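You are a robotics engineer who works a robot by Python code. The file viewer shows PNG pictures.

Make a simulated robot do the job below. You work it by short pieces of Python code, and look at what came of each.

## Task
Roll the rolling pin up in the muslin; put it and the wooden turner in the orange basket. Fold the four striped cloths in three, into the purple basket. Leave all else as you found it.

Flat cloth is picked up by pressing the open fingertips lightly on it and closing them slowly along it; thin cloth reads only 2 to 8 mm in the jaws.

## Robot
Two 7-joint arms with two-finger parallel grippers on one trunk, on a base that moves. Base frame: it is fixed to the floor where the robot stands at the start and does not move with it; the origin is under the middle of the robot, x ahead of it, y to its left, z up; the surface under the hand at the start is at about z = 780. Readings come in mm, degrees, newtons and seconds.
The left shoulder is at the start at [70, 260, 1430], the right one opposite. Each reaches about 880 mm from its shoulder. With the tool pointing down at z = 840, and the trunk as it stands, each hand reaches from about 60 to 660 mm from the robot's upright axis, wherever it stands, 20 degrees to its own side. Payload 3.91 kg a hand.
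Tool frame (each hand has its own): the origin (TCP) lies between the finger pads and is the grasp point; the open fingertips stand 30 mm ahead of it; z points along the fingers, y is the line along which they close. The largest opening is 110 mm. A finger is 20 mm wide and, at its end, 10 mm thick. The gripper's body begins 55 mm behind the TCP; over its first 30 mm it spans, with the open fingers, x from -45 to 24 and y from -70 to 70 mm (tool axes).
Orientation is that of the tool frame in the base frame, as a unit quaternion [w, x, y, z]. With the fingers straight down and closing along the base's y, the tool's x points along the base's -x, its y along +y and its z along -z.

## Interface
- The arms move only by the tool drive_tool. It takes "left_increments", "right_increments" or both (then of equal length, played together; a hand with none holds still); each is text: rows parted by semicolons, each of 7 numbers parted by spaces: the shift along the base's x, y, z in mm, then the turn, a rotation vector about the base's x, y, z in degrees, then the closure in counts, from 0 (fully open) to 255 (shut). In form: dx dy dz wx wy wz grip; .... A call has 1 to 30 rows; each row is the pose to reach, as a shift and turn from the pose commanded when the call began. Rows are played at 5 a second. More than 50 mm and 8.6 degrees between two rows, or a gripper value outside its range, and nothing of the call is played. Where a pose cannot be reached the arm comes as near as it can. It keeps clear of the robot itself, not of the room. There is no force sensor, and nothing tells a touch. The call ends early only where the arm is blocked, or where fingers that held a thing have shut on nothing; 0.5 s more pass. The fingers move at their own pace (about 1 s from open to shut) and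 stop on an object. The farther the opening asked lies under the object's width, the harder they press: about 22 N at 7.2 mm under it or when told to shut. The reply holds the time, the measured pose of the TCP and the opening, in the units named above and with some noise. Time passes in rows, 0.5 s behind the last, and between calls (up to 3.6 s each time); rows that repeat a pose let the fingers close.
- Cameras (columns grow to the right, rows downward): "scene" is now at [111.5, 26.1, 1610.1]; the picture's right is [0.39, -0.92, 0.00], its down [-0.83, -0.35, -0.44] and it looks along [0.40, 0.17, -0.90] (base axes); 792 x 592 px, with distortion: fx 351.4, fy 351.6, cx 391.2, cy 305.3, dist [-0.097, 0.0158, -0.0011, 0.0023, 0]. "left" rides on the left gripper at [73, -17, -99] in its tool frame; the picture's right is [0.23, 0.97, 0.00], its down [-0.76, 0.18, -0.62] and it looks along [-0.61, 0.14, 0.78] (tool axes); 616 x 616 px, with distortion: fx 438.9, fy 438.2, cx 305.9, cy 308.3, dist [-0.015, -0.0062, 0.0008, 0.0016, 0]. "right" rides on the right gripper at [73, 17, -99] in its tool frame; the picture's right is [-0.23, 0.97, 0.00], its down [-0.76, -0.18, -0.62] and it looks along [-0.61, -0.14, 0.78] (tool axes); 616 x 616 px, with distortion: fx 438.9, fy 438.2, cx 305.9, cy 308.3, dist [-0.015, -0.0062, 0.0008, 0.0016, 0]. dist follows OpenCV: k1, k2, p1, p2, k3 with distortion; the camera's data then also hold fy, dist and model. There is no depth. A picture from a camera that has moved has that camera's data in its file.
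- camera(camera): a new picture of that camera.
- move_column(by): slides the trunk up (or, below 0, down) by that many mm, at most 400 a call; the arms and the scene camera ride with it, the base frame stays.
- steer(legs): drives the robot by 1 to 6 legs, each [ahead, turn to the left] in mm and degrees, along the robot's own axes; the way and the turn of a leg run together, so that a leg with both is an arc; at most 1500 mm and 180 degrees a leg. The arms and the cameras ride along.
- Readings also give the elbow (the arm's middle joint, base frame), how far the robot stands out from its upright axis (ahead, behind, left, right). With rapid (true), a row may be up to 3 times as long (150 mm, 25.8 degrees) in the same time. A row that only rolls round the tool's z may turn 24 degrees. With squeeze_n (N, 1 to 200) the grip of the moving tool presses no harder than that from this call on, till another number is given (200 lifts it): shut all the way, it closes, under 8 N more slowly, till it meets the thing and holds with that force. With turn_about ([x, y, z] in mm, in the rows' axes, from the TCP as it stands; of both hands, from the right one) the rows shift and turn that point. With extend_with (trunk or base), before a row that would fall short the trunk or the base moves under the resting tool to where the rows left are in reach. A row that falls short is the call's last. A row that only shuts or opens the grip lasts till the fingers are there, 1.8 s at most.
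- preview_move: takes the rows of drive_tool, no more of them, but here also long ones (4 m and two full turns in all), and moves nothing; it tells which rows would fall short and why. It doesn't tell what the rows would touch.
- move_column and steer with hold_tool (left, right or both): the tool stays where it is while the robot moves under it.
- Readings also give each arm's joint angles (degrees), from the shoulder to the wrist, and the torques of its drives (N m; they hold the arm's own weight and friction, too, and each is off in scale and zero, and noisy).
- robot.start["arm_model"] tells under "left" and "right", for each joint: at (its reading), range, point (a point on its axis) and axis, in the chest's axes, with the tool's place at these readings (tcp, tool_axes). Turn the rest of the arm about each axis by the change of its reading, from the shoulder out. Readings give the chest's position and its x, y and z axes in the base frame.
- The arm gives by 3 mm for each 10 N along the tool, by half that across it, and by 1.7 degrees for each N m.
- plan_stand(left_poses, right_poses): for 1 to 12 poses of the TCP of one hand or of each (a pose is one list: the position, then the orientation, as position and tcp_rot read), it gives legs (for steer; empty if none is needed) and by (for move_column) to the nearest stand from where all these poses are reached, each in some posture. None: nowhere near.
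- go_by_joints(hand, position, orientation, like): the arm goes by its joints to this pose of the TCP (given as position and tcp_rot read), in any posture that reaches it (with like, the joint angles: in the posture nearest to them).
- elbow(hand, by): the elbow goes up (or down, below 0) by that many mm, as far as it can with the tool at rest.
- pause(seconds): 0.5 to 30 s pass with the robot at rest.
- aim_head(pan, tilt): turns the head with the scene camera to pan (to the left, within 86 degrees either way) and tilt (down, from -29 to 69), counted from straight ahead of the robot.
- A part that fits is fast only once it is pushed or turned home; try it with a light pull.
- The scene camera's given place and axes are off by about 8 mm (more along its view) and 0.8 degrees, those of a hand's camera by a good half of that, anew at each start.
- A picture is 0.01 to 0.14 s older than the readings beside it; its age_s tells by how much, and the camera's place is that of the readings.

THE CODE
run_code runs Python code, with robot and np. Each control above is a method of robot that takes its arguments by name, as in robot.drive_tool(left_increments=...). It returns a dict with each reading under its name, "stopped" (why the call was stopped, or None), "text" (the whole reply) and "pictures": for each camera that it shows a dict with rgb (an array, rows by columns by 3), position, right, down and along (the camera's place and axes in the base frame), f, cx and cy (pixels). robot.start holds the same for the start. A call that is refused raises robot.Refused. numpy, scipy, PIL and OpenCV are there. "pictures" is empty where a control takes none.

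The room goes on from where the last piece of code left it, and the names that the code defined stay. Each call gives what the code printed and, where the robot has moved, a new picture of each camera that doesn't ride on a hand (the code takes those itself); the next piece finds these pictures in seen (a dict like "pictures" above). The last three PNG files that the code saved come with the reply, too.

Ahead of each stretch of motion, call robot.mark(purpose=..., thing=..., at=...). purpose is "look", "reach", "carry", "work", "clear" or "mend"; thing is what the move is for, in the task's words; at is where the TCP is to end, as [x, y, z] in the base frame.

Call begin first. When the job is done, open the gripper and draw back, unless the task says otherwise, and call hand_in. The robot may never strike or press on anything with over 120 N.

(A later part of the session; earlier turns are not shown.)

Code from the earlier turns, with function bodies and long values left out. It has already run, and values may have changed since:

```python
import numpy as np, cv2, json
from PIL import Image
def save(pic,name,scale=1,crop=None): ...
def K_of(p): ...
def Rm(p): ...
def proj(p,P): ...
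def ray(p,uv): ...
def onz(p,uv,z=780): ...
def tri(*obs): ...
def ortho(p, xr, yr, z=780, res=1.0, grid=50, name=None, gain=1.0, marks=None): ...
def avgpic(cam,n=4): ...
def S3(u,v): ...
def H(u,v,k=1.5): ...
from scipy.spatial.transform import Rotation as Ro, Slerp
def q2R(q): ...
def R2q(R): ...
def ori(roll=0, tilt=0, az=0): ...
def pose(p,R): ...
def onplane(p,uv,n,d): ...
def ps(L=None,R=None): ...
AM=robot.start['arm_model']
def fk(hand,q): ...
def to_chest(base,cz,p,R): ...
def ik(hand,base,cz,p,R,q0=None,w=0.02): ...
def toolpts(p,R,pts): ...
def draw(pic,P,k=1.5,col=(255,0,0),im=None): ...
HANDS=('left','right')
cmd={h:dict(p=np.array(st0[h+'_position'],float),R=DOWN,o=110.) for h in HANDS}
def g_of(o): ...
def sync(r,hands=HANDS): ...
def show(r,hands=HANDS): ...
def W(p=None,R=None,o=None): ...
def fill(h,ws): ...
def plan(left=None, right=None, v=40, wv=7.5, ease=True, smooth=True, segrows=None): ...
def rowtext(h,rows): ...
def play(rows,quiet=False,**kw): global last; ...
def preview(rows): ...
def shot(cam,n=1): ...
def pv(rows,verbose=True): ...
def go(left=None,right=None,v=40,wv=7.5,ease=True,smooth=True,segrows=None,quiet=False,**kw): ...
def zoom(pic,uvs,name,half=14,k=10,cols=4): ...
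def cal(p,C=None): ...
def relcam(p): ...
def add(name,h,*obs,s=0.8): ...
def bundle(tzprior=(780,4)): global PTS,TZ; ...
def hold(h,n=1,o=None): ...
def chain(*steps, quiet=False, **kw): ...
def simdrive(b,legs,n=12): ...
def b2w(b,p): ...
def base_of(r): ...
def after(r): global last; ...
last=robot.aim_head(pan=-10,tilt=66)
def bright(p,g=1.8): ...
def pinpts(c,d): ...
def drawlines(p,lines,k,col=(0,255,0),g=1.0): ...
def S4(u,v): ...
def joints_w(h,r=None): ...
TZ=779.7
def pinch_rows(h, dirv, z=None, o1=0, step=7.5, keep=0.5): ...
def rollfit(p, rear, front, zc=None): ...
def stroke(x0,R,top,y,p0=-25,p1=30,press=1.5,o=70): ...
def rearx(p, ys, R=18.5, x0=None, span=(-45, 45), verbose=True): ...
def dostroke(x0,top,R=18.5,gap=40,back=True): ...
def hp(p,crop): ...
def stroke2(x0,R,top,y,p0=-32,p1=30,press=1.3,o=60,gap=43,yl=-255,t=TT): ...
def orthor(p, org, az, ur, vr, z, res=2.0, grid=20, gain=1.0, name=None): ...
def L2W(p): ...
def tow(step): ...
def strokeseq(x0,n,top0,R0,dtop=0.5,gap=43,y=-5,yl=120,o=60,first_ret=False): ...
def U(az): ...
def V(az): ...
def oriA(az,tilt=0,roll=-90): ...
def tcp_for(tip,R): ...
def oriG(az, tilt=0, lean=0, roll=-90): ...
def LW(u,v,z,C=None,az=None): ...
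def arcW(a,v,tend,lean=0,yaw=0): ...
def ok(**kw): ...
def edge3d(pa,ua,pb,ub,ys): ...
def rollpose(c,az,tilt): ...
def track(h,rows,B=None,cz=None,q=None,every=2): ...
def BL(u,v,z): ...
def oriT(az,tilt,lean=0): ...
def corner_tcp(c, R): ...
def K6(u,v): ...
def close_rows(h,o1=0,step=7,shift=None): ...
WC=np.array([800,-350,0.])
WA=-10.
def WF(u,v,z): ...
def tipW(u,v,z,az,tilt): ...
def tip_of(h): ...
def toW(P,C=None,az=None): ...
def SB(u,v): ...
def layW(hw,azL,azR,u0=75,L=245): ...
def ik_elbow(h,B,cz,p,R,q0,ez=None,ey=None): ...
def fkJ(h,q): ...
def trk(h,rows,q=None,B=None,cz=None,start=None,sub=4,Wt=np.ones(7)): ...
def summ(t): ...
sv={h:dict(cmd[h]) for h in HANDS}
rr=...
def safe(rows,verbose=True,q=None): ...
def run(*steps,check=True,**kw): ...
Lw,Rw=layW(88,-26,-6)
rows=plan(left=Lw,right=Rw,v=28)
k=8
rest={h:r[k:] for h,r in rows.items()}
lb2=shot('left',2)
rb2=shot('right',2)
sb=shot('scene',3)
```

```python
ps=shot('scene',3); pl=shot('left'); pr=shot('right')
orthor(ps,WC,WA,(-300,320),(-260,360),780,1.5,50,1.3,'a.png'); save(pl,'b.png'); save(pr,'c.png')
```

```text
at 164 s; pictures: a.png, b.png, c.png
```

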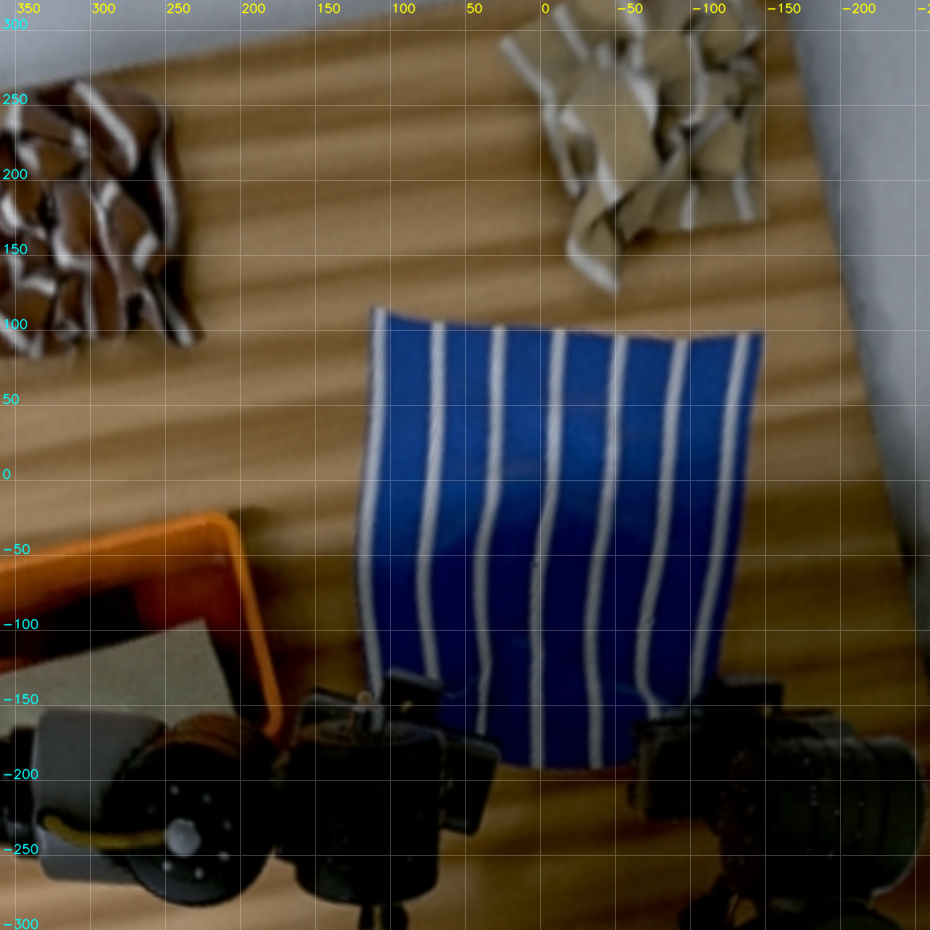

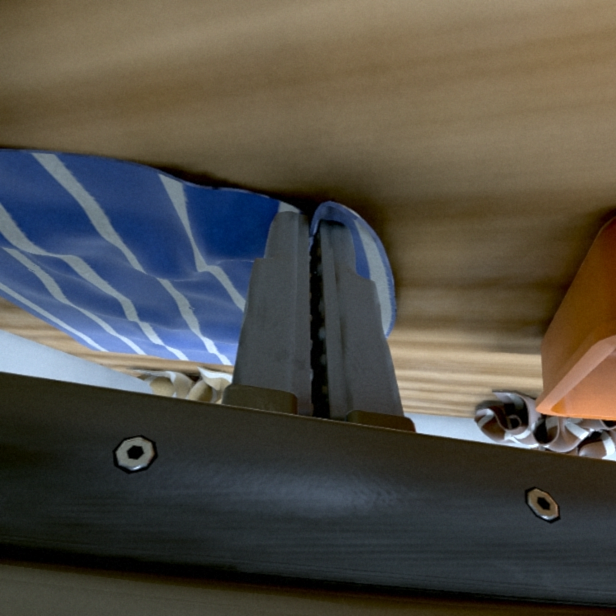

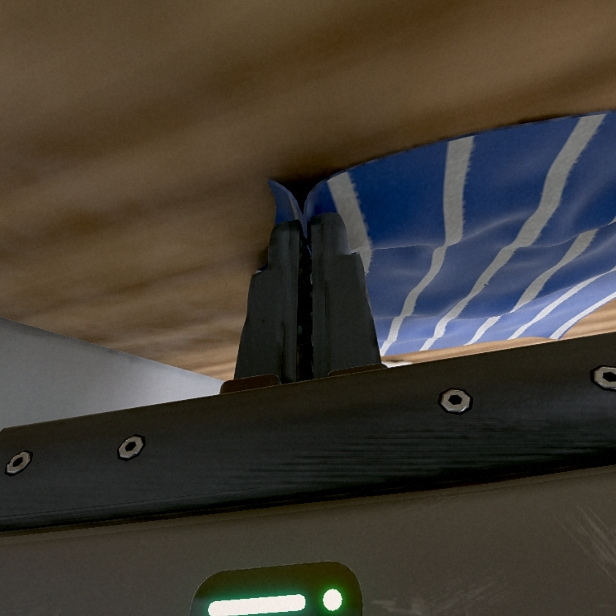

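```python
print({h:AM[h]['range'] for h in HANDS})
print(last['text'])
b,cz=base_of(last)
for nm,u in (('near',-170),('mid',-10),('far',78)):
    for h,v in (('left',98),('right',-105)):
        for roll in (-90,90):
            for lean in (-20,0,20):
                R=oriG(WA,0,lean,roll); p=tcp_for(WF(u,v,778),R)
                print(nm,h,roll,lean,ik(h,b,cz,p,R,last[h+'_joint angles'])[:3])
```

```text
{'left': [[-66.0, 170.0], [-23.0, 147.0], [-147.0, 147.0], [2.0, 144.0], [-84.0, 84.0], [-115.0, 115.0], [-172.0, 172.0]], 'right': [[-66.0, 170.0], [-23.0, 147.0], [-147.0, 147.0], [2.0, 144.0], [-84.0, 84.0], [-115.0, 115.0], [-172.0, 172.0]]}
t: 164.2
left_position: [632.4, -229.3, 820.4]
left_tcp_rot: [0.268, 0.217, 0.936, -0.064]
left_opening: 1.8
left_joint angles: [31.6, 12.1, -92.1, 104.5, 4.9, -85.6, 76.5]
left_joint torques: [15.4, -2.76, 3.97, 5.14, 0.38, 0.25, -0.14]
left_elbow: [609.0, 119.0, 999.1]
right_position: [601.8, -404.8, 820.7]
right_tcp_rot: [0.275, 0.052, 0.96, -0.016]
right_opening: 2.2
right_joint angles: [-16.8, 9.7, -20.7, 120.0, 16.5, -69.3, -1.0]
right_joint torques: [1.52, 1.46, 0.26, 8.32, 0.28, 0.51, 0.17]
right_elbow: [195.0, -422.0, 953.0]
left joints allow a turn about the tool's z of: [360.0, -200.0]
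right joints allow a turn about the tool's z of: [40.0, -320.0]
trunk travel left (down, up): [-831.0, 109.0]
robot x, y, heading: [279.8, -118.2, -13.4]
stands out: [410.0, 280.0, 360.0, 380.0]
chest position: [278.5, -120.0, 1320.5]
chest axes: [[0.9726, -0.2325, -0.0002], [0.2325, 0.9726, 0.0001], [0.0002, -0.0001, 1.0]]
head pan, tilt: [-10.1, 65.9]
near left -90 -20 (array([ 57.,  14., -99.,  95., -52., -29.,  71.]), 0.0, array([ 723.,  102., 1110.]))
near left -90 0 (array([   7.,  -12.,  -29.,   90.,  -28., -104.,  -28.]), 0.0, array([458.,   9., 960.]))
near left -90 20 (array([  20.,  -11.,  -55.,   76.,   -1., -113.,  -32.]), 1.3, array([523.,  -8., 982.]))
near left 90 -20 (array([ -1., -16., -25.,  97.,  33., -94.,  84.]), 0.0, array([400.,  -4., 961.]))
near left 90 0 (array([  15.,   -5.,  -56.,   89.,   40., -105.,  110.]), 0.0, array([503.,  32., 963.]))
near left 90 20 (array([  20.,  -10.,  -56.,   76.,    2., -113.,  146.]), 1.2, array([526.,  -8., 982.]))
near right -90 -20 (array([  16.,   20.,  -55.,  102.,   29., -113.,  109.]), 0.0, array([ 375., -519.,  975.]))
near right -90 0 (array([   3.,   11.,  -27.,  106.,   39., -108.,   77.]), 0.0, array([ 322., -455.,  948.]))
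near right -90 20 (array([   2.,   -4.,    1.,  103.,   44., -112.,   44.]), 0.0, array([ 338., -372.,  945.]))
near right 90 -20 (array([   7.,   11.,  -30.,  103.,  -14., -112.,  -52.]), 0.0, array([ 341., -461.,  952.]))
near right 90 0 (array([  -1.,   -2.,   -4.,  107.,   -8., -106.,  -82.]), 0.0, array([ 312., -379.,  942.]))
near right 90 20 (array([   4.,  -18.,   25.,  104.,   -1., -110., -116.]), 0.0, array([ 362., -300.,  959.]))
mid left -90 -20 (array([ 62.,   6., -93.,  58., -54.,  -8.,  49.]), 0.0, array([ 734.,   47., 1141.]))
mid left -90 0 (array([ 57., -10., -65.,  31., -72., -42.,  31.]), 0.0, array([ 689.,  -50., 1129.]))
mid left -90 20 (array([ 47., -21., -39.,  26., -27., -88., -20.]), 0.1, array([ 634.,  -95., 1102.]))
mid left 90 -20 (array([ 23., -21.,   0.,  67.,  -3., -87., 104.]), 0.0, array([ 536.,  -53., 1007.]))
mid left 90 0 (array([ 30., -17., -28.,  56.,  22., -91., 103.]), 0.0, array([ 574.,  -54., 1026.]))
mid left 90 20 (array([ 42., -21., -41.,  33.,   2., -92., 133.]), 0.1, array([ 612.,  -91., 1078.]))
mid right -90 -20 (array([  33.,    2.,  -46.,   62.,   52., -100.,   73.]), 0.0, array([ 504., -434., 1013.]))
mid right -90 0 (array([ 27.,  -2., -17.,  69.,  47., -98.,  57.]), 0.0, array([ 482., -411.,  997.]))
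mid right -90 20 (array([  29.,   -9.,   12.,   67.,   40., -100.,   41.]), 0.0, array([ 498., -384., 1006.]))
mid right 90 -20 (array([  29.,    4.,  -27.,   69.,  -18., -101.,  -54.]), 0.0, array([ 485., -447., 1003.]))
mid right 90 0 (array([ 24.,  -3.,   1.,  73., -23., -98., -70.]), 0.0, array([ 468., -413.,  988.]))
mid right 90 20 (array([  28.,  -11.,   30.,   70.,  -26., -100.,  -89.]), 0.0, array([ 491., -380., 1001.]))
far left -90 -20 (array([  71.,  -10., -144.,   29.,  -22.,   36.,   77.]), 0.1, array([ 719.,  -47., 1179.]))
far left -90 0 (array([ 55., -21., -14.,  11.,  -1., -68., -61.]), 7.0, array([ 671.,  -91., 1144.]))
far left -90 20 (array([ 52., -21., -36.,  18.,  -8., -80., -43.]), 43.3, array([ 653.,  -99., 1128.]))
far left 90 -20 (array([ 44., -19.,   9.,  33.,  -1., -73., 100.]), 0.0, array([ 643.,  -60., 1081.]))
far left 90 0 (array([ 55., -21., -14.,  11.,   0., -68., 118.]), 7.0, array([ 671.,  -92., 1144.]))
far left 90 20 (array([ 52., -21., -36.,  18.,  -8., -80., 137.]), 43.4, array([ 653.,  -99., 1128.]))
far right -90 -20 (array([ 47.,  -9., -27.,  27.,  29., -79.,  83.]), 0.1, array([ 586., -386., 1088.]))
far right -90 0 (array([ 44.,  -8.,  -2.,  38.,  31., -81.,  63.]), 0.0, array([ 572., -401., 1071.]))
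far right -90 20 (array([ 47.,  -7.,  24.,  35.,  22., -83.,  54.]), 0.0, array([ 580., -423., 1082.]))
far right 90 -20 (array([ 47.,  -3., -31.,  34., -12., -84., -59.]), 0.0, array([ 580., -426., 1083.]))
far right 90 0 (array([ 43.,  -1.,  -5.,  41., -22., -83., -67.]), 0.0, array([ 560., -445., 1064.]))
far right 90 20 (array([ 45.,  -1.,  21.,  33., -28., -81., -80.]), 0.0, array([ 565., -463., 1074.]))
at 164 s; pictures: none, as the robot has not moved
```

```python
def open_rows(sgn,o1=42,step=8.5,keep=0.5,start=None):
    # open while the TCP moves along its own closing line (sgn: wanted world direction), so that the other finger stands still
    out={}
    for h,dv in sgn.items():
        c=(start or cmd)[h]; y=c['R'].apply([0,1,0]); y=y*np.sign(y@np.array(dv,float)); n=int(np.ceil(o1/step))
        out[h]=[dict(p=c['p']+y*keep*(o1*i/n),R=c['R'],o=o1*i/n) for i in range(1,n+1)]
    return out
dn={h:dict(p=cmd[h]['p']+[0,0,-10],R=cmd[h]['R'],o=0) for h in HANDS}
op=open_rows({'left':V(WA),'right':-V(WA)},44,start=dn)
RLn=oriG(WA,0,-12); RRn=oriG(WA,0,0)
up={h:op[h][-1]['p']+[0,0,28] for h in HANDS}
steps=[dict(left=[W(dn['left']['p'])],right=[W(dn['right']['p'])],v=10,ease=False),('rows',op),('wait',1),
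  dict(left=[W(up['left']),W(tcp_for(WF(-168,98,822),RLn),RLn,38)],right=[W(up['right']),W(tcp_for(WF(-168,-100,822),RRn),RRn,38)],v=25,wv=8.3)]
rows=chain(*steps,dry=True); print(safe(rows))
```

```text
22 rows: every row is in reach
left err 0 elbow ymin -34 xmax 612 z 943..1002 j6min -106 qend [1, -22, -10, 101, -38, -106, -39] elend [407, -34, 972] wall 411 shelf 265
right err 2 elbow ymin -551 xmax 339 z 943..977 j6min -114 qend [1, 0, -8, 113, 0, -114, 95] elend [322, -393, 943] wall 53 shelf 298
False
at 164 s; pictures: scene
```

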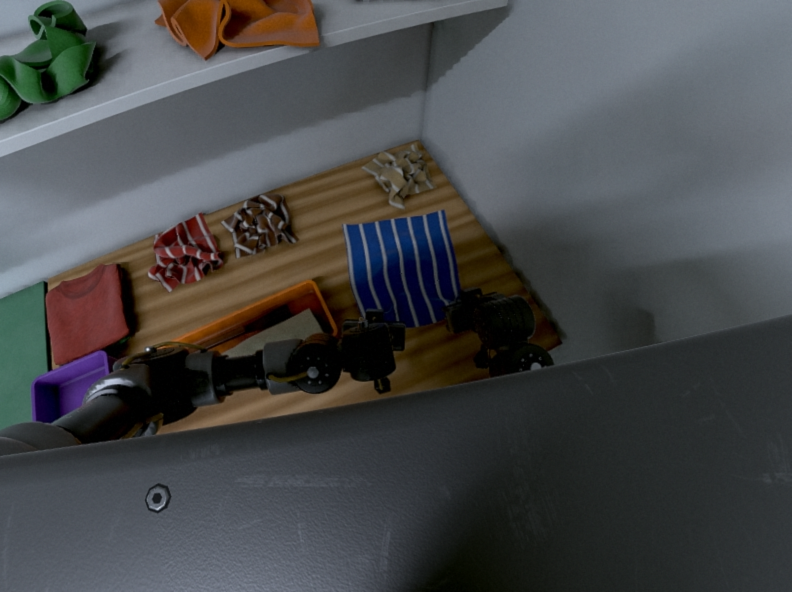

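```python
t=trk('right',rows['right'])
for x in t[7:]: print(x['q'].round(),x['el'].round(),x['wr'].round())
print()
for mid in (oriG(WA,25,0,-60),oriG(WA,20,8,-45),oriG(WA,25,5,-90),oriG(WA,12,5,-30)):
  for fin in (oriG(WA,5,0),oriG(WA,5,8)):
    st=steps[:3]+[dict(left=[W(up['left']),W((up['left']+tcp_for(WF(-168,98,812),RLn))/2+[0,0,5],oriG(WA-8,16,-6,-45)),W(tcp_for(WF(-168,98,812),RLn),RLn,38)],right=[W(up['right']),W(tcp_for(WF(-170,-104,815),mid),mid,40),W(tcp_for(WF(-168,-100,808),fin),fin,38)],v=25,wv=8.3)]
    rw=chain(*st,dry=True); t=trk('right',rw['right']); print(summ(t))
```

```text
[-18.   8. -10. 118.  -3. -67.   9.] [ 189. -412.  954.] [ 500. -416.  972.]
[-18.   7.  -9. 121.  -5. -70.   9.] [ 190. -411.  954.] [ 500. -416.  985.]
[-17.   8. -11. 123.  -0. -74.   9.] [ 194. -413.  953.] [ 502. -414. 1002.]
[-12.  19. -28. 123.  22. -78.  15.] [ 215. -482.  959.] [ 509. -408. 1008.]
[ -4.  26. -40. 123.  31. -83.  28.] [ 248. -534.  972.] [ 518. -404. 1014.]
[ -0.  28. -45. 123.  33. -88.  39.] [ 269. -549.  977.] [ 528. -400. 1019.]
[  2.  28. -47. 122.  34. -92.  46.] [ 283. -551.  977.] [ 538. -398. 1024.]
[  4.  27. -47. 121.  35. -97.  52.] [ 295. -547.  975.] [ 549. -396. 1029.]
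[   5.   26.  -47.  120.   37. -101.   57.] [ 305. -541.  973.] [ 560. -397. 1033.]
[   6.   24.  -46.  119.   39. -104.   62.] [ 314. -534.  971.] [ 571. -398. 1036.]
[   7.   23.  -44.  118.   41. -108.   66.] [ 323. -527.  969.] [ 583. -401. 1038.]
[   8.   21.  -43.  116.   43. -111.   70.] [ 331. -520.  967.] [ 593. -405. 1040.]
[   9.   20.  -41.  114.   45. -114.   74.] [ 339. -512.  965.] [ 604. -411. 1041.]
[   3.    8.  -20.  114.   18. -114.   87.] [ 321. -439.  946.] [ 613. -417. 1042.]
[   1.   -0.   -8.  113.   -0. -114.   95.] [ 322. -393.  943.] [ 617. -419. 1041.]

23 rows: every row is in reach
err 0 elbow ymin -507 xmax 327 z 952..960 j6min -109 qend [6, 17, -38, 113, 49, -109, 78] elend [327, -495, 958]
23 rows: every row is in reach
err 0 elbow ymin -476 xmax 316 z 947..954 j6min -110 qend [2, 10, -25, 112, 52, -110, 62] elend [316, -451, 947]
23 rows: every row is in reach
err 0 elbow ymin -417 xmax 300 z 941..960 j6min -107 qend [-2, 2, -10, 114, 2, -107, 95] elend [300, -398, 941]
23 rows: every row is in reach
err 0 elbow ymin -417 xmax 309 z 944..960 j6min -107 qend [-3, -7, 2, 114, 5, -107, 79] elend [309, -348, 944]
26 rows: every row is in reach
err 0 elbow ymin -452 xmax 307 z 943..954 j6min -108 qend [1, 11, -25, 114, 28, -108, 85] elend [307, -452, 947]
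26 rows: every row is in reach
err 0 elbow ymin -417 xmax 305 z 941..954 j6min -108 qend [-1, 2, -12, 114, 30, -108, 70] elend [305, -402, 942]
23 rows: every row is in reach
err 0 elbow ymin -417 xmax 300 z 941..954 j6min -107 qend [-2, 4, -14, 114, 10, -107, 92] elend [300, -414, 942]
23 rows: every row is in reach
err 0 elbow ymin -417 xmax 306 z 942..954 j6min -107 qend [-3, -4, -3, 114, 14, -107, 76] elend [306, -366, 942]
at 164 s; pictures: scene
```

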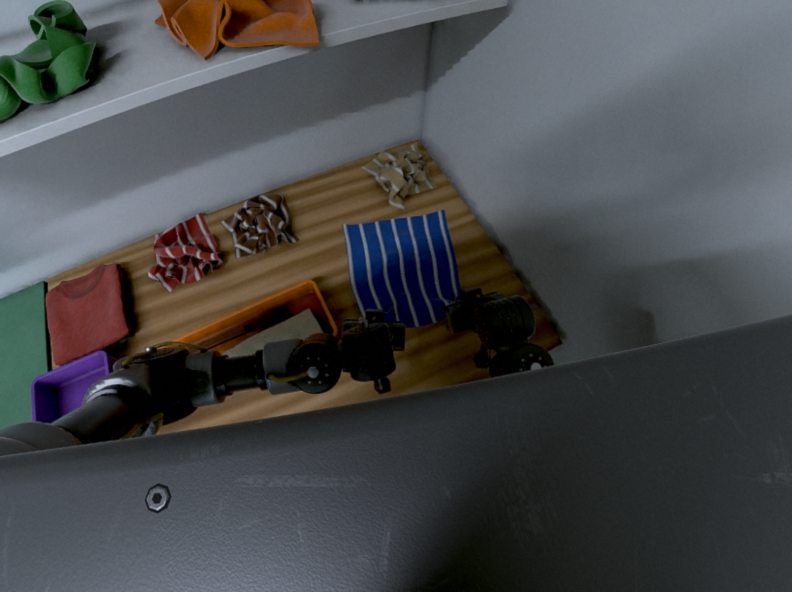

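```python
mid=oriG(WA,20,8,-45); fin=oriG(WA,4,2)
st=steps[:3]+[dict(left=[W(up['left']),W((up['left']+tcp_for(WF(-168,98,812),RLn))/2+[0,0,5],oriG(WA-8,16,-6,-45),40),W(tcp_for(WF(-168,98,812),RLn),RLn,38)],right=[W(up['right']),W(tcp_for(WF(-170,-104,815),mid),mid,40),W(tcp_for(WF(-168,-100,808),fin),fin,38)],v=25,wv=8.3)]
robot.mark(purpose='clear',thing='blue striped cloth',at=up['right'].tolist())
run(*st[:3])
robot.mark(purpose='reach',thing='blue striped cloth, near edge',at=tcp_for(WF(-168,-100,808),fin).tolist())
run(st[3])
ps=shot('scene',3); pl=shot('left'); pr=shot('right')
orthor(ps,WC,WA,(-300,320),(-260,360),780,1.5,50,1.3,'a.png'); save(pl,'b.png'); save(pr,'c.png')
```

```text
8 rows: every row is in reach
left err 0 elbow ymin 117 xmax 612 z 1000..1002 j6min -84 qend [32, 15, -92, 105, 5, -83, 77] elend [612, 138, 1002] wall 411 shelf 324
right err 0 elbow ymin -417 xmax 193 z 953..954 j6min -67 qend [-18, 8, -10, 118, -3, -67, 9] elend [189, -412, 954] wall 180 shelf 432
left t 166.0 [ 641.7 -210.4  812.1] err [-1.3 -1.   1.4] [ 0.1 -0.1 -0.3] open 43.2 elbow [612.0, 138.0, 1001.0] q [31.5, 15.0, -92.0, 105.1, 4.8, -83.4, 76.1]
right t 166.0 [ 599.5 -425.1  811.6] err [-0.2  1.8  0.9] [ 0.1 -0.3 -0.1] open 44.9 elbow [188.0, -414.0, 955.0] q [-18.4, 7.9, -10.6, 118.6, -1.8, -66.8, 8.2]
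15 rows: every row is in reach
left err 0 elbow ymin -21 xmax 610 z 946..1001 j6min -104 qend [1, -20, -13, 100, -32, -104, -42] elend [409, -21, 967] wall 413 shelf 272
right err 0 elbow ymin -412 xmax 304 z 941..960 j6min -108 qend [-2, -1, -7, 114, 3, -108, 91] elend [304, -385, 941] wall 157 shelf 318
left t 171.4 [ 652.  -218.8  841.4] err [-0.7 -0.6  0.1] [ 0.3 -0.1 -0.4] open 37.4 elbow [453.0, 31.0, 954.0] q [6.3, -8.1, -39.4, 100.2, 27.9, -103.7, -73.8]
right t 171.4 [ 614.2 -420.   838.3] err [-0.7 -0.   0.4] [-0.4  0.1  0. ] open 38.4 elbow [308.0, -442.0, 946.0] q [0.8, 8.8, -22.0, 113.4, 28.4, -108.5, 82.2]
at 171 s; pictures: scene, a.png, b.png, c.png
```

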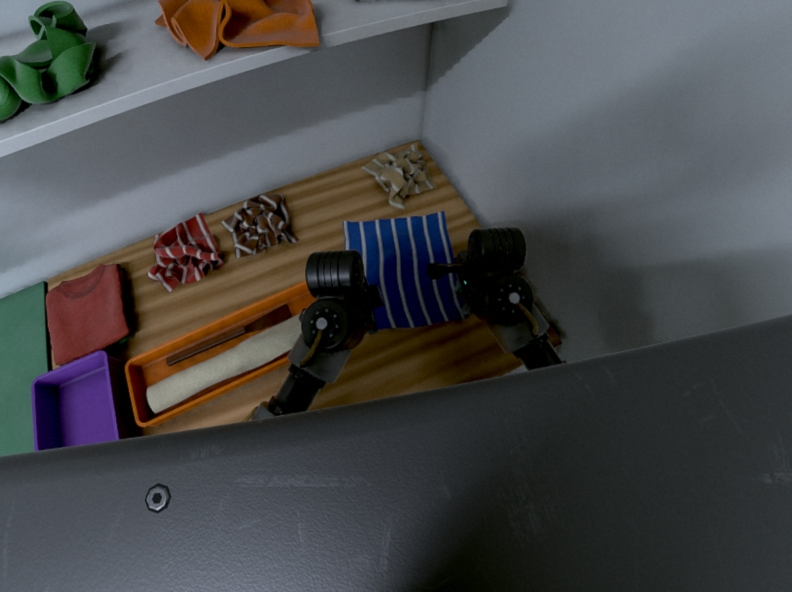

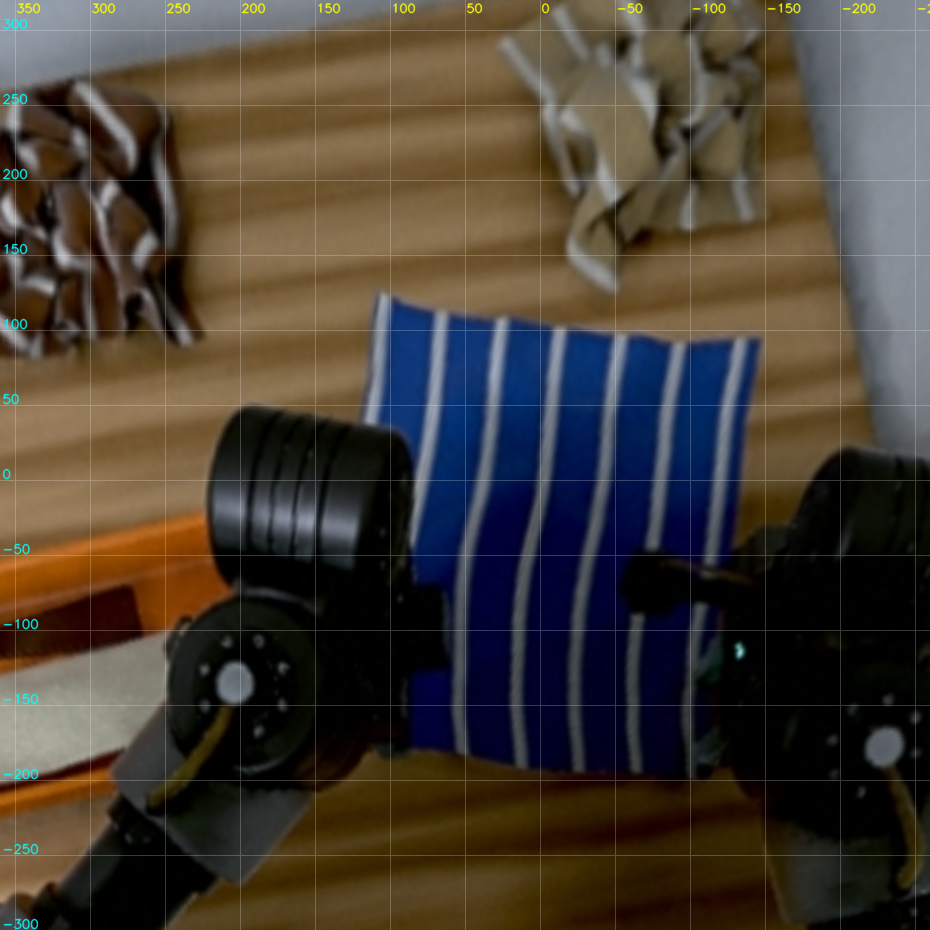

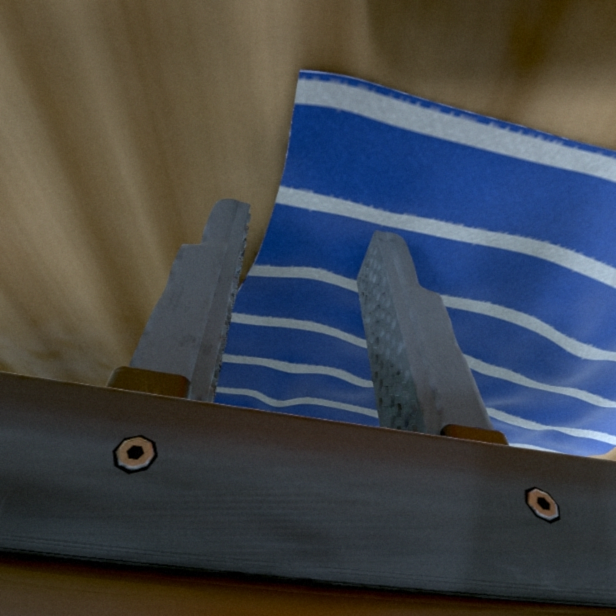

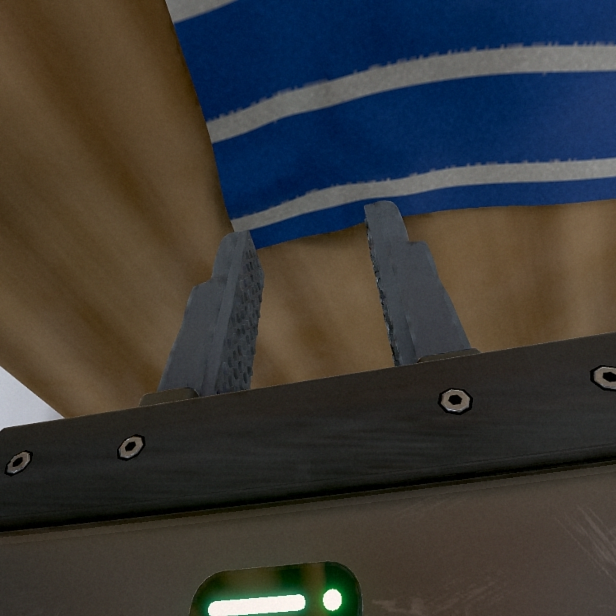

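```python
def wz(p,uvs,z=782): return toW(onz(cal(p),np.array(uvs,float),z)).round(0)[:,:2].tolist()
print('L',wz(pl,[(301,71),(296,104),(281,186),(251,272),(400,93),(500,124),(615,150)]))
print('R',wz(pr,[(240,250),(207,125),(171,20),(330,231),(420,210),(615,202)]))
a=orthor(pl,WC,WA,(-230,-40),(20,190),782,3,20,1.2); b_=orthor(pr,WC,WA,(-230,-40),(-160,10),782,3,20,1.4)
Image.fromarray(np.hstack([a,b_])).save('a.png')
```

```text
L [[-180.0, 136.0], [-180.0, 126.0], [-179.0, 96.0], [-185.0, 49.0], [-150.0, 137.0], [-117.0, 135.0], [-77.0, 136.0]]
R [[-198.0, -111.0], [-194.0, -61.0], [-194.0, -29.0], [-160.0, -112.0], [-123.0, -112.0], [-44.0, -129.0]]
at 171 s; pictures: a.png
```

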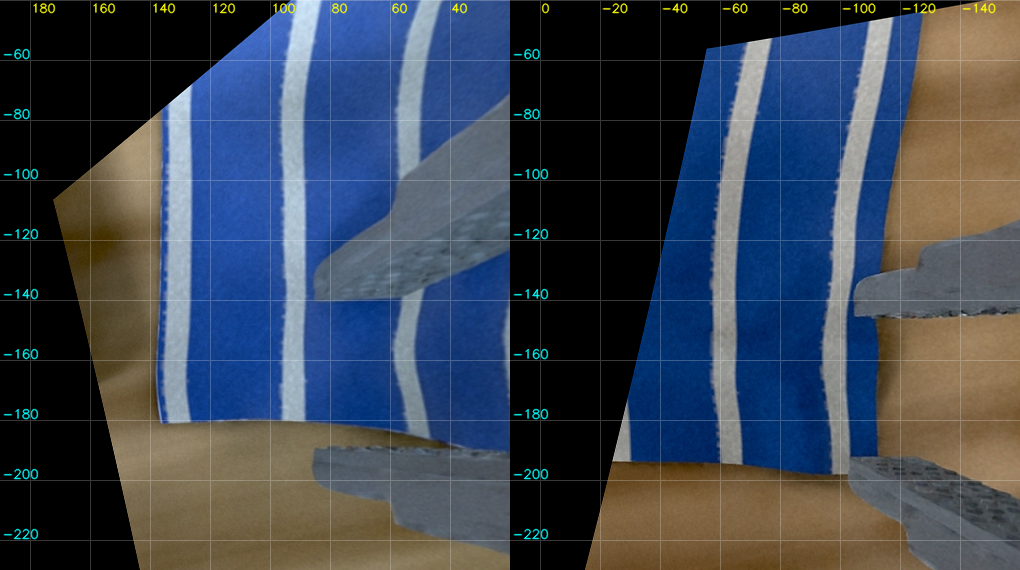

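```python
def edge_steps(E,az,dsg,leans,o0=36,hem=4,zt=777,tilt=0,via=None,v=25):
    # E: {hand: point on the edge}; the fold runs along dsg*U(az)
    d=dsg*U(az); Rs={h:oriG(az,tilt,leans[h]) for h in E}; P={}
    for h in E:
        c=np.array(E[h],float)+d*(hem+o0/2); c[2]=0
        P[h]=tcp_for(c,Rs[h]); P[h][2]=corner_tcp([0,0,zt],Rs[h])[2]
    n=int(np.ceil(o0/7.3))
    pr_={h:[dict(p=P[h]+d*0.5*(o0-max(o0*(1-i/n),3)),R=Rs[h],o=o0*(1-i/n)) for i in range(1,n+1)] for h in E}
    a={h:(via[h] if via else [])+[W(P[h]+[0,0,14],Rs[h],o0),W(P[h],Rs[h],o0)] for h in E}
    return [dict(v=v,wv=8.3,**a),('rows',pr_),('wait',2)]
def arc_rows(travel,hgt,zend,n=9,dR=None):
    # travel: {hand: vector}; half ellipse, ends zend above the start
    out={}
    for h,t in travel.items():
        c=cmd[h]; rs=[]
        for i in range(1,n+1):
            a=np.pi*i/n; f=(1-np.cos(a))/2; f=0.75*f+0.25*i/n
            p=c['p']+np.array(t)*f+[0,0,hgt*np.sin(a)+zend*f]
            R=c['R'] if not dR else Ro.from_rotvec(dR[h].as_rotvec()*f)*c['R']
            rs.append(dict(p=p,R=R,o=0))
        out[h]=rs
    return out
AZ=-15.5; LE={'left':-12,'right':2}
st=edge_steps({'left':WF(-179.5,107,0),'right':WF(-196,-83,0)},AZ,1,LE,v=14)
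robot.mark(purpose='reach',thing='blue striped cloth, near edge',at=st[1][1]['right'][-1]['p'].tolist())
run(*st)
pl=shot('left'); pr=shot('right'); save(pl,'b.png'); save(pr,'c.png')
```

```text
11 rows: left hand would fall short: row 2, 3, 4, 5, 6, 7, 8, 9, 10, 11 (row 2: the arm would meet the robot's body; short by 6.0 mm and 1.0 degrees; another posture of the arm reaches the last pose; with extend_with the robot looks for a place from which the rows are in reach)
Traceback (most recent call last):
  File "code92", line 26, in <module>
    run(*st)
    ~~~^^^^^
  File "code83", line 12, in run
    rows=chain(*steps,dry=True); assert pv(rows,False),'preview refuses'
                                        ~~^^^^^^^^^^^^
AssertionError: preview refuses
at 171 s; pictures: scene
```

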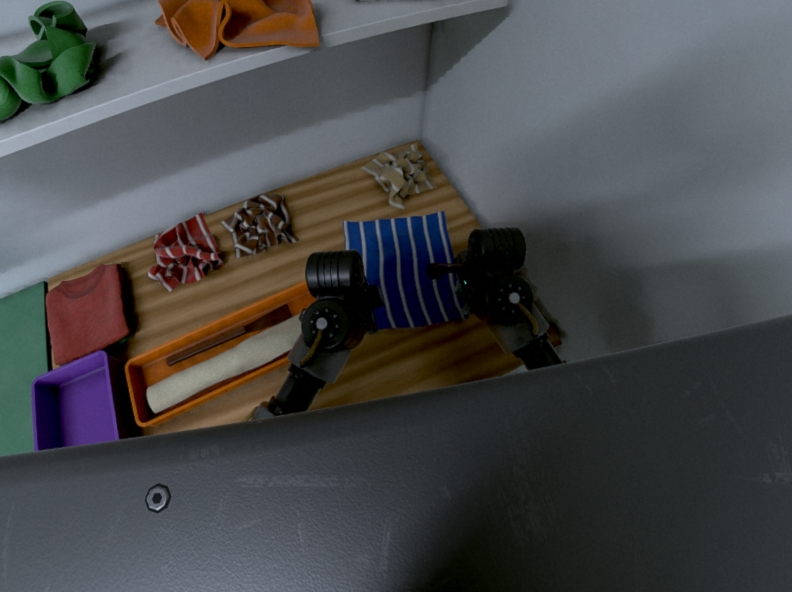

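```python
for ln in (-16,-20,-25,-30):
    LE={'left':ln,'right':2}
    st=edge_steps({'left':WF(-179.5,107,0),'right':WF(-196,-83,0)},AZ,1,LE,v=14)
    print(ln,end=' '); rw=chain(*st,dry=True); safe(rw)
```

```text
-16 11 rows: left hand would fall short: row 3, 4, 5, 6, 7, 8, 9, 10, 11 (row 3: the arm would meet the robot's body; short by 12.0 mm and 1.0 degrees; another posture of the arm reaches the last pose; with extend_with the robot looks for a place from which the rows are in reach)
left err 0 elbow ymin -4 xmax 446 z 954..962 j6min -103 qend [5, -15, -24, 92, 25, -97, -91] elend [437, -4, 962] wall 418 shelf 270
right err 0 elbow ymin -439 xmax 329 z 944..945 j6min -109 qend [3, 5, -22, 104, 30, -106, 85] elend [329, -424, 945] wall 164 shelf 315
-20 11 rows: left hand would fall short: row 2, 3, 4, 5, 6, 7, 8, 9, 10, 11 (row 2: the arm would meet the robot's body; short by 13.0 mm and 5.0 degrees; another posture of the arm reaches the last pose; with extend_with the robot looks for a place from which the rows are in reach)
left err 0 elbow ymin -20 xmax 442 z 954..967 j6min -102 qend [3, -18, -18, 93, 24, -96, -97] elend [423, -20, 967] wall 422 shelf 270
right err 0 elbow ymin -439 xmax 329 z 944..945 j6min -109 qend [3, 5, -22, 104, 30, -106, 85] elend [329, -424, 945] wall 164 shelf 315
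-25 11 rows: left hand would fall short: row 2, 3, 4, 5, 6, 7, 8, 9, 10, 11 (row 2: the arm would meet the robot's body; short by 15.0 mm and 8.0 degrees; another posture of the arm reaches the last pose; with extend_with the robot looks for a place from which the rows are in reach)
left err 0 elbow ymin -39 xmax 437 z 955..975 j6min -102 qend [3, -22, -13, 92, 37, -96, -114] elend [420, -39, 975] wall 426 shelf 270
right err 0 elbow ymin -439 xmax 329 z 944..945 j6min -109 qend [3, 5, -22, 104, 30, -106, 85] elend [329, -424, 945] wall 164 shelf 315
-30 12 rows: left hand would fall short: row 2, 3, 4, 5, 6, 7, 8, 9, 10, 11, 12 (row 2: the arm would meet the robot's body; short by 12.0 mm and 7.0 degrees; another posture of the arm reaches the last pose; with extend_with the robot looks for a place from which the rows are in reach)
left err 0 elbow ymin -49 xmax 461 z 954..984 j6min -102 qend [10, -22, -15, 84, 82, -101, -155] elend [461, -49, 984] wall 419 shelf 269
right err 0 elbow ymin -440 xmax 329 z 944..945 j6min -109 qend [3, 5, -22, 104, 30, -106, 85] elend [329, -424, 945] wall 163 shelf 315
at 171 s; pictures: scene
```

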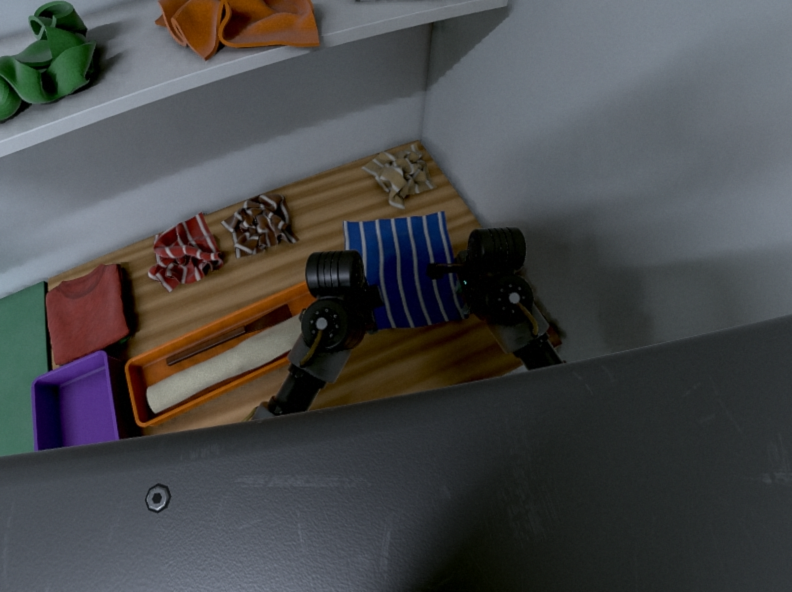

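```python
LE={'left':-12,'right':2}
robot.mark(purpose='reach',thing='blue striped cloth, near edge',at=WF(-158,107,808).tolist())
keep={h:dict(cmd[h]) for h in HANDS}
after(robot.elbow(hand='left',by=45))
st=edge_steps({'left':WF(-179.5,107,0),'right':WF(-196,-83,0)},AZ,1,LE,v=14)
run(*st)
pl=shot('left'); pr=shot('right'); save(pl,'b.png'); save(pr,'c.png')
```

```text
None base [ 278.8 -120.1  -13.4] 1321.0 [279.8, -118.2, -13.4] out [450.0, 280.0, 320.0, 370.0]
left t 172.8 [ 652.4 -218.2  840.9] err [0. 0. 0.] [0. 0. 0.] open 37.4 elbow [541.0, 41.0, 974.0] q [21.2, -2.3, -64.8, 93.1, 83.4, -112.4, -102.2]
right t 172.8 [ 614.7 -420.1  838.3] err [0. 0. 0.] [0. 0. 0.] open 38.4 elbow [308.0, -442.0, 946.0] q [0.8, 8.8, -22.0, 113.4, 28.4, -108.5, 82.1]
11 rows: left hand would fall short: row 3, 4, 5, 6, 7, 8, 9, 10, 11 (row 3: the arm would meet the robot's body; short by 3.0 mm and 0.0 degrees; another posture of the arm reaches the last pose; with extend_with the robot looks for a place from which the rows are in reach)
Traceback (most recent call last):
  File "code94", line 6, in <module>
    run(*st)
    ~~~^^^^^
  File "code83", line 12, in run
    rows=chain(*steps,dry=True); assert pv(rows,False),'preview refuses'
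                                        ~~^^^^^^^^^^^^
AssertionError: preview refuses
at 173 s; pictures: scene
```

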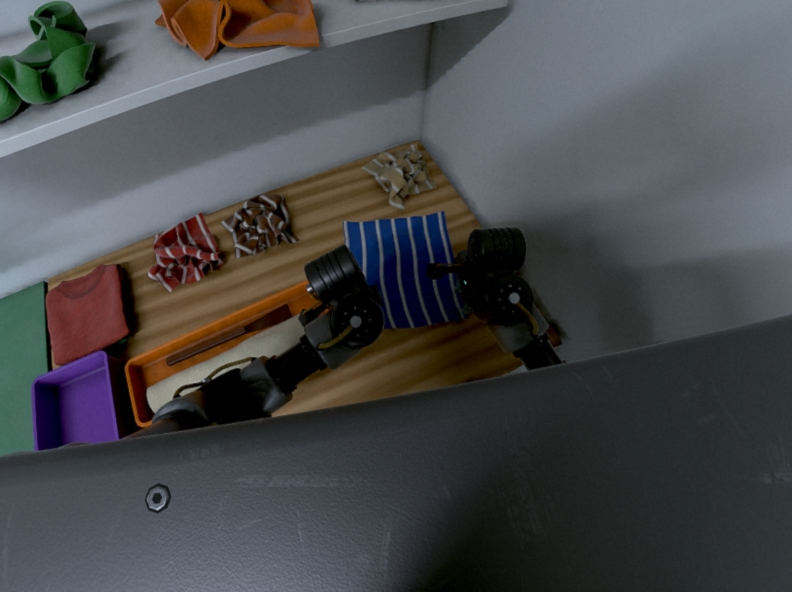

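```python
for az in (-15.5,-8,-22):
  for ln in (-20,-16,-8,-4,0,5):
    st=edge_steps({'left':WF(-179.5,107,0)},az,1,{'left':ln},v=14)
    print(az,ln,end=' '); rw=chain(*st,dry=True); t=trk('left',rw['left']); print('    ',summ(t))
```

```text
-15.5 -20 11 rows: left hand would fall short: row 3, 4, 5, 6, 7, 8, 9, 10, 11 (row 3: the arm would meet the robot's body; short by 14.0 mm and 3.0 degrees; another posture of the arm reaches the last pose; with extend_with the robot looks for a place from which the rows are in reach)
     err 0 elbow ymin -22 xmax 527 z 965..975 j6min -111 qend [12, -16, -32, 84, 82, -100, -139] elend [477, -22, 975]
-15.5 -16 11 rows: left hand would fall short: row 3, 4, 5, 6, 7, 8, 9, 10, 11 (row 3: the arm would meet the robot's body; short by 11.0 mm and 1.0 degrees; another posture of the arm reaches the last pose; with extend_with the robot looks for a place from which the rows are in reach)
     err 0 elbow ymin -12 xmax 532 z 967..973 j6min -111 qend [14, -13, -39, 83, 82, -101, -132] elend [490, -12, 973]
-15.5 -8 11 rows: left hand would fall short: row 5, 6, 7, 8, 9, 10, 11 (row 5: the arm would meet the robot's body; short by 4.0 mm and 0.0 degrees; another posture of the arm reaches the last pose; with extend_with the robot looks for a place from which the rows are in reach)
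     err 0 elbow ymin 1 xmax 541 z 972..977 j6min -112 qend [19, -9, -53, 80, 80, -104, -118] elend [519, 1, 977]
-15.5 -4 11 rows: left hand would fall short: row 7, 8, 9, 10, 11 (row 7: the arm would meet the robot's body; short by 4.0 mm and 0.0 degrees; another posture of the arm reaches the last pose; with extend_with the robot looks for a place from which the rows are in reach)
     err 0 elbow ymin 3 xmax 549 z 976..981 j6min -112 qend [21, -8, -58, 78, 79, -106, -112] elend [533, 3, 981]
-15.5 0 11 rows: every row is in reach
     err 0 elbow ymin 2 xmax 559 z 978..986 j6min -114 qend [23, -8, -64, 76, 77, -108, -106] elend [545, 2, 986]
-15.5 5 12 rows: every row is in reach
     err 0 elbow ymin 4 xmax 562 z 978..988 j6min -114 qend [24, -7, -66, 77, 65, -109, -93] elend [550, 4, 988]
-8 -20 11 rows: left hand would fall short: row 3, 4, 5, 6, 7, 8, 9, 10, 11 (row 3: the arm would meet the robot's body; short by 12.0 mm and 2.0 degrees; another posture of the arm reaches the last pose; with extend_with the robot looks for a place from which the rows are in reach)
     err 0 elbow ymin -21 xmax 527 z 962..972 j6min -110 qend [10, -16, -30, 87, 81, -97, -133] elend [464, -21, 972]
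-8 -16 11 rows: left hand would fall short: row 3, 4, 5, 6, 7, 8, 9, 10, 11 (row 3: the arm would meet the robot's body; short by 8.0 mm and 1.0 degrees; another posture of the arm reaches the last pose; with extend_with the robot looks for a place from which the rows are in reach)
     err 0 elbow ymin -7 xmax 532 z 964..971 j6min -111 qend [12, -13, -39, 85, 81, -99, -125] elend [481, -7, 970]
-8 -8 11 rows: left hand would fall short: row 7, 8, 9, 10, 11 (row 7: the arm would meet the robot's body; short by 4.0 mm and 0.0 degrees; another posture of the arm reaches the last pose; with extend_with the robot looks for a place from which the rows are in reach)
     err 0 elbow ymin 7 xmax 541 z 971..975 j6min -112 qend [18, -8, -54, 81, 82, -104, -111] elend [520, 7, 975]
-8 -4 11 rows: every row is in reach
     err 0 elbow ymin 8 xmax 552 z 976..981 j6min -112 qend [21, -7, -60, 79, 81, -107, -105] elend [536, 8, 981]
-8 0 11 rows: every row is in reach
     err 0 elbow ymin 6 xmax 561 z 978..986 j6min -114 qend [24, -7, -64, 77, 78, -109, -99] elend [547, 6, 986]
-8 5 12 rows: every row is in reach
     err 0 elbow ymin 8 xmax 560 z 979..987 j6min -114 qend [24, -7, -65, 77, 64, -109, -85] elend [550, 8, 987]
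-22 -20 11 rows: left hand would fall short: row 2, 3, 4, 5, 6, 7, 8, 9, 10, 11 (row 2: the arm would meet the robot's body; short by 3.0 mm and 2.0 degrees; another posture of the arm reaches the last pose; with extend_with the robot looks for a place from which the rows are in reach)
     err 0 elbow ymin -23 xmax 528 z 967..977 j6min -111 qend [14, -16, -33, 81, 81, -103, -143] elend [487, -23, 977]
-22 -16 11 rows: left hand would fall short: row 3, 4, 5, 6, 7, 8, 9, 10, 11 (row 3: the arm would meet the robot's body; short by 12.0 mm and 2.0 degrees; another posture of the arm reaches the last pose; with extend_with the robot looks for a place from which the rows are in reach)
     err 0 elbow ymin -15 xmax 532 z 969..976 j6min -112 qend [15, -13, -39, 81, 81, -103, -137] elend [496, -15, 976]
-22 -8 11 rows: left hand would fall short: row 4, 5, 6, 7, 8, 9, 10, 11 (row 4: the arm would meet the robot's body; short by 5.0 mm and 0.0 degrees; another posture of the arm reaches the last pose; with extend_with the robot looks for a place from which the rows are in reach)
     err 0 elbow ymin -3 xmax 540 z 973..978 j6min -112 qend [19, -10, -52, 79, 78, -105, -123] elend [518, -3, 978]
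-22 -4 11 rows: left hand would fall short: row 6, 7, 8, 9, 10, 11 (row 6: the arm would meet the robot's body; short by 4.0 mm and 0.0 degrees; another posture of the arm reaches the last pose; with extend_with the robot looks for a place from which the rows are in reach)
     err 0 elbow ymin -1 xmax 547 z 976..982 j6min -113 qend [21, -9, -58, 78, 77, -106, -117] elend [530, -1, 982]
-22 0 12 rows: left hand would fall short: row 10, 11, 12 (row 10: the arm would meet the robot's body; short by 5.0 mm and 0.0 degrees; another posture of the arm reaches the last pose; with extend_with the robot looks for a place from which the rows are in reach)
     err 0 elbow ymin -1 xmax 558 z 977..986 j6min -113 qend [23, -9, -63, 76, 75, -107, -111] elend [541, -1, 986]
-22 5 12 rows: every row is in reach
     err 0 elbow ymin -1 xmax 564 z 978..990 j6min -114 qend [25, -8, -67, 76, 68, -109, -100] elend [550, -1, 990]
at 173 s; pictures: scene
```

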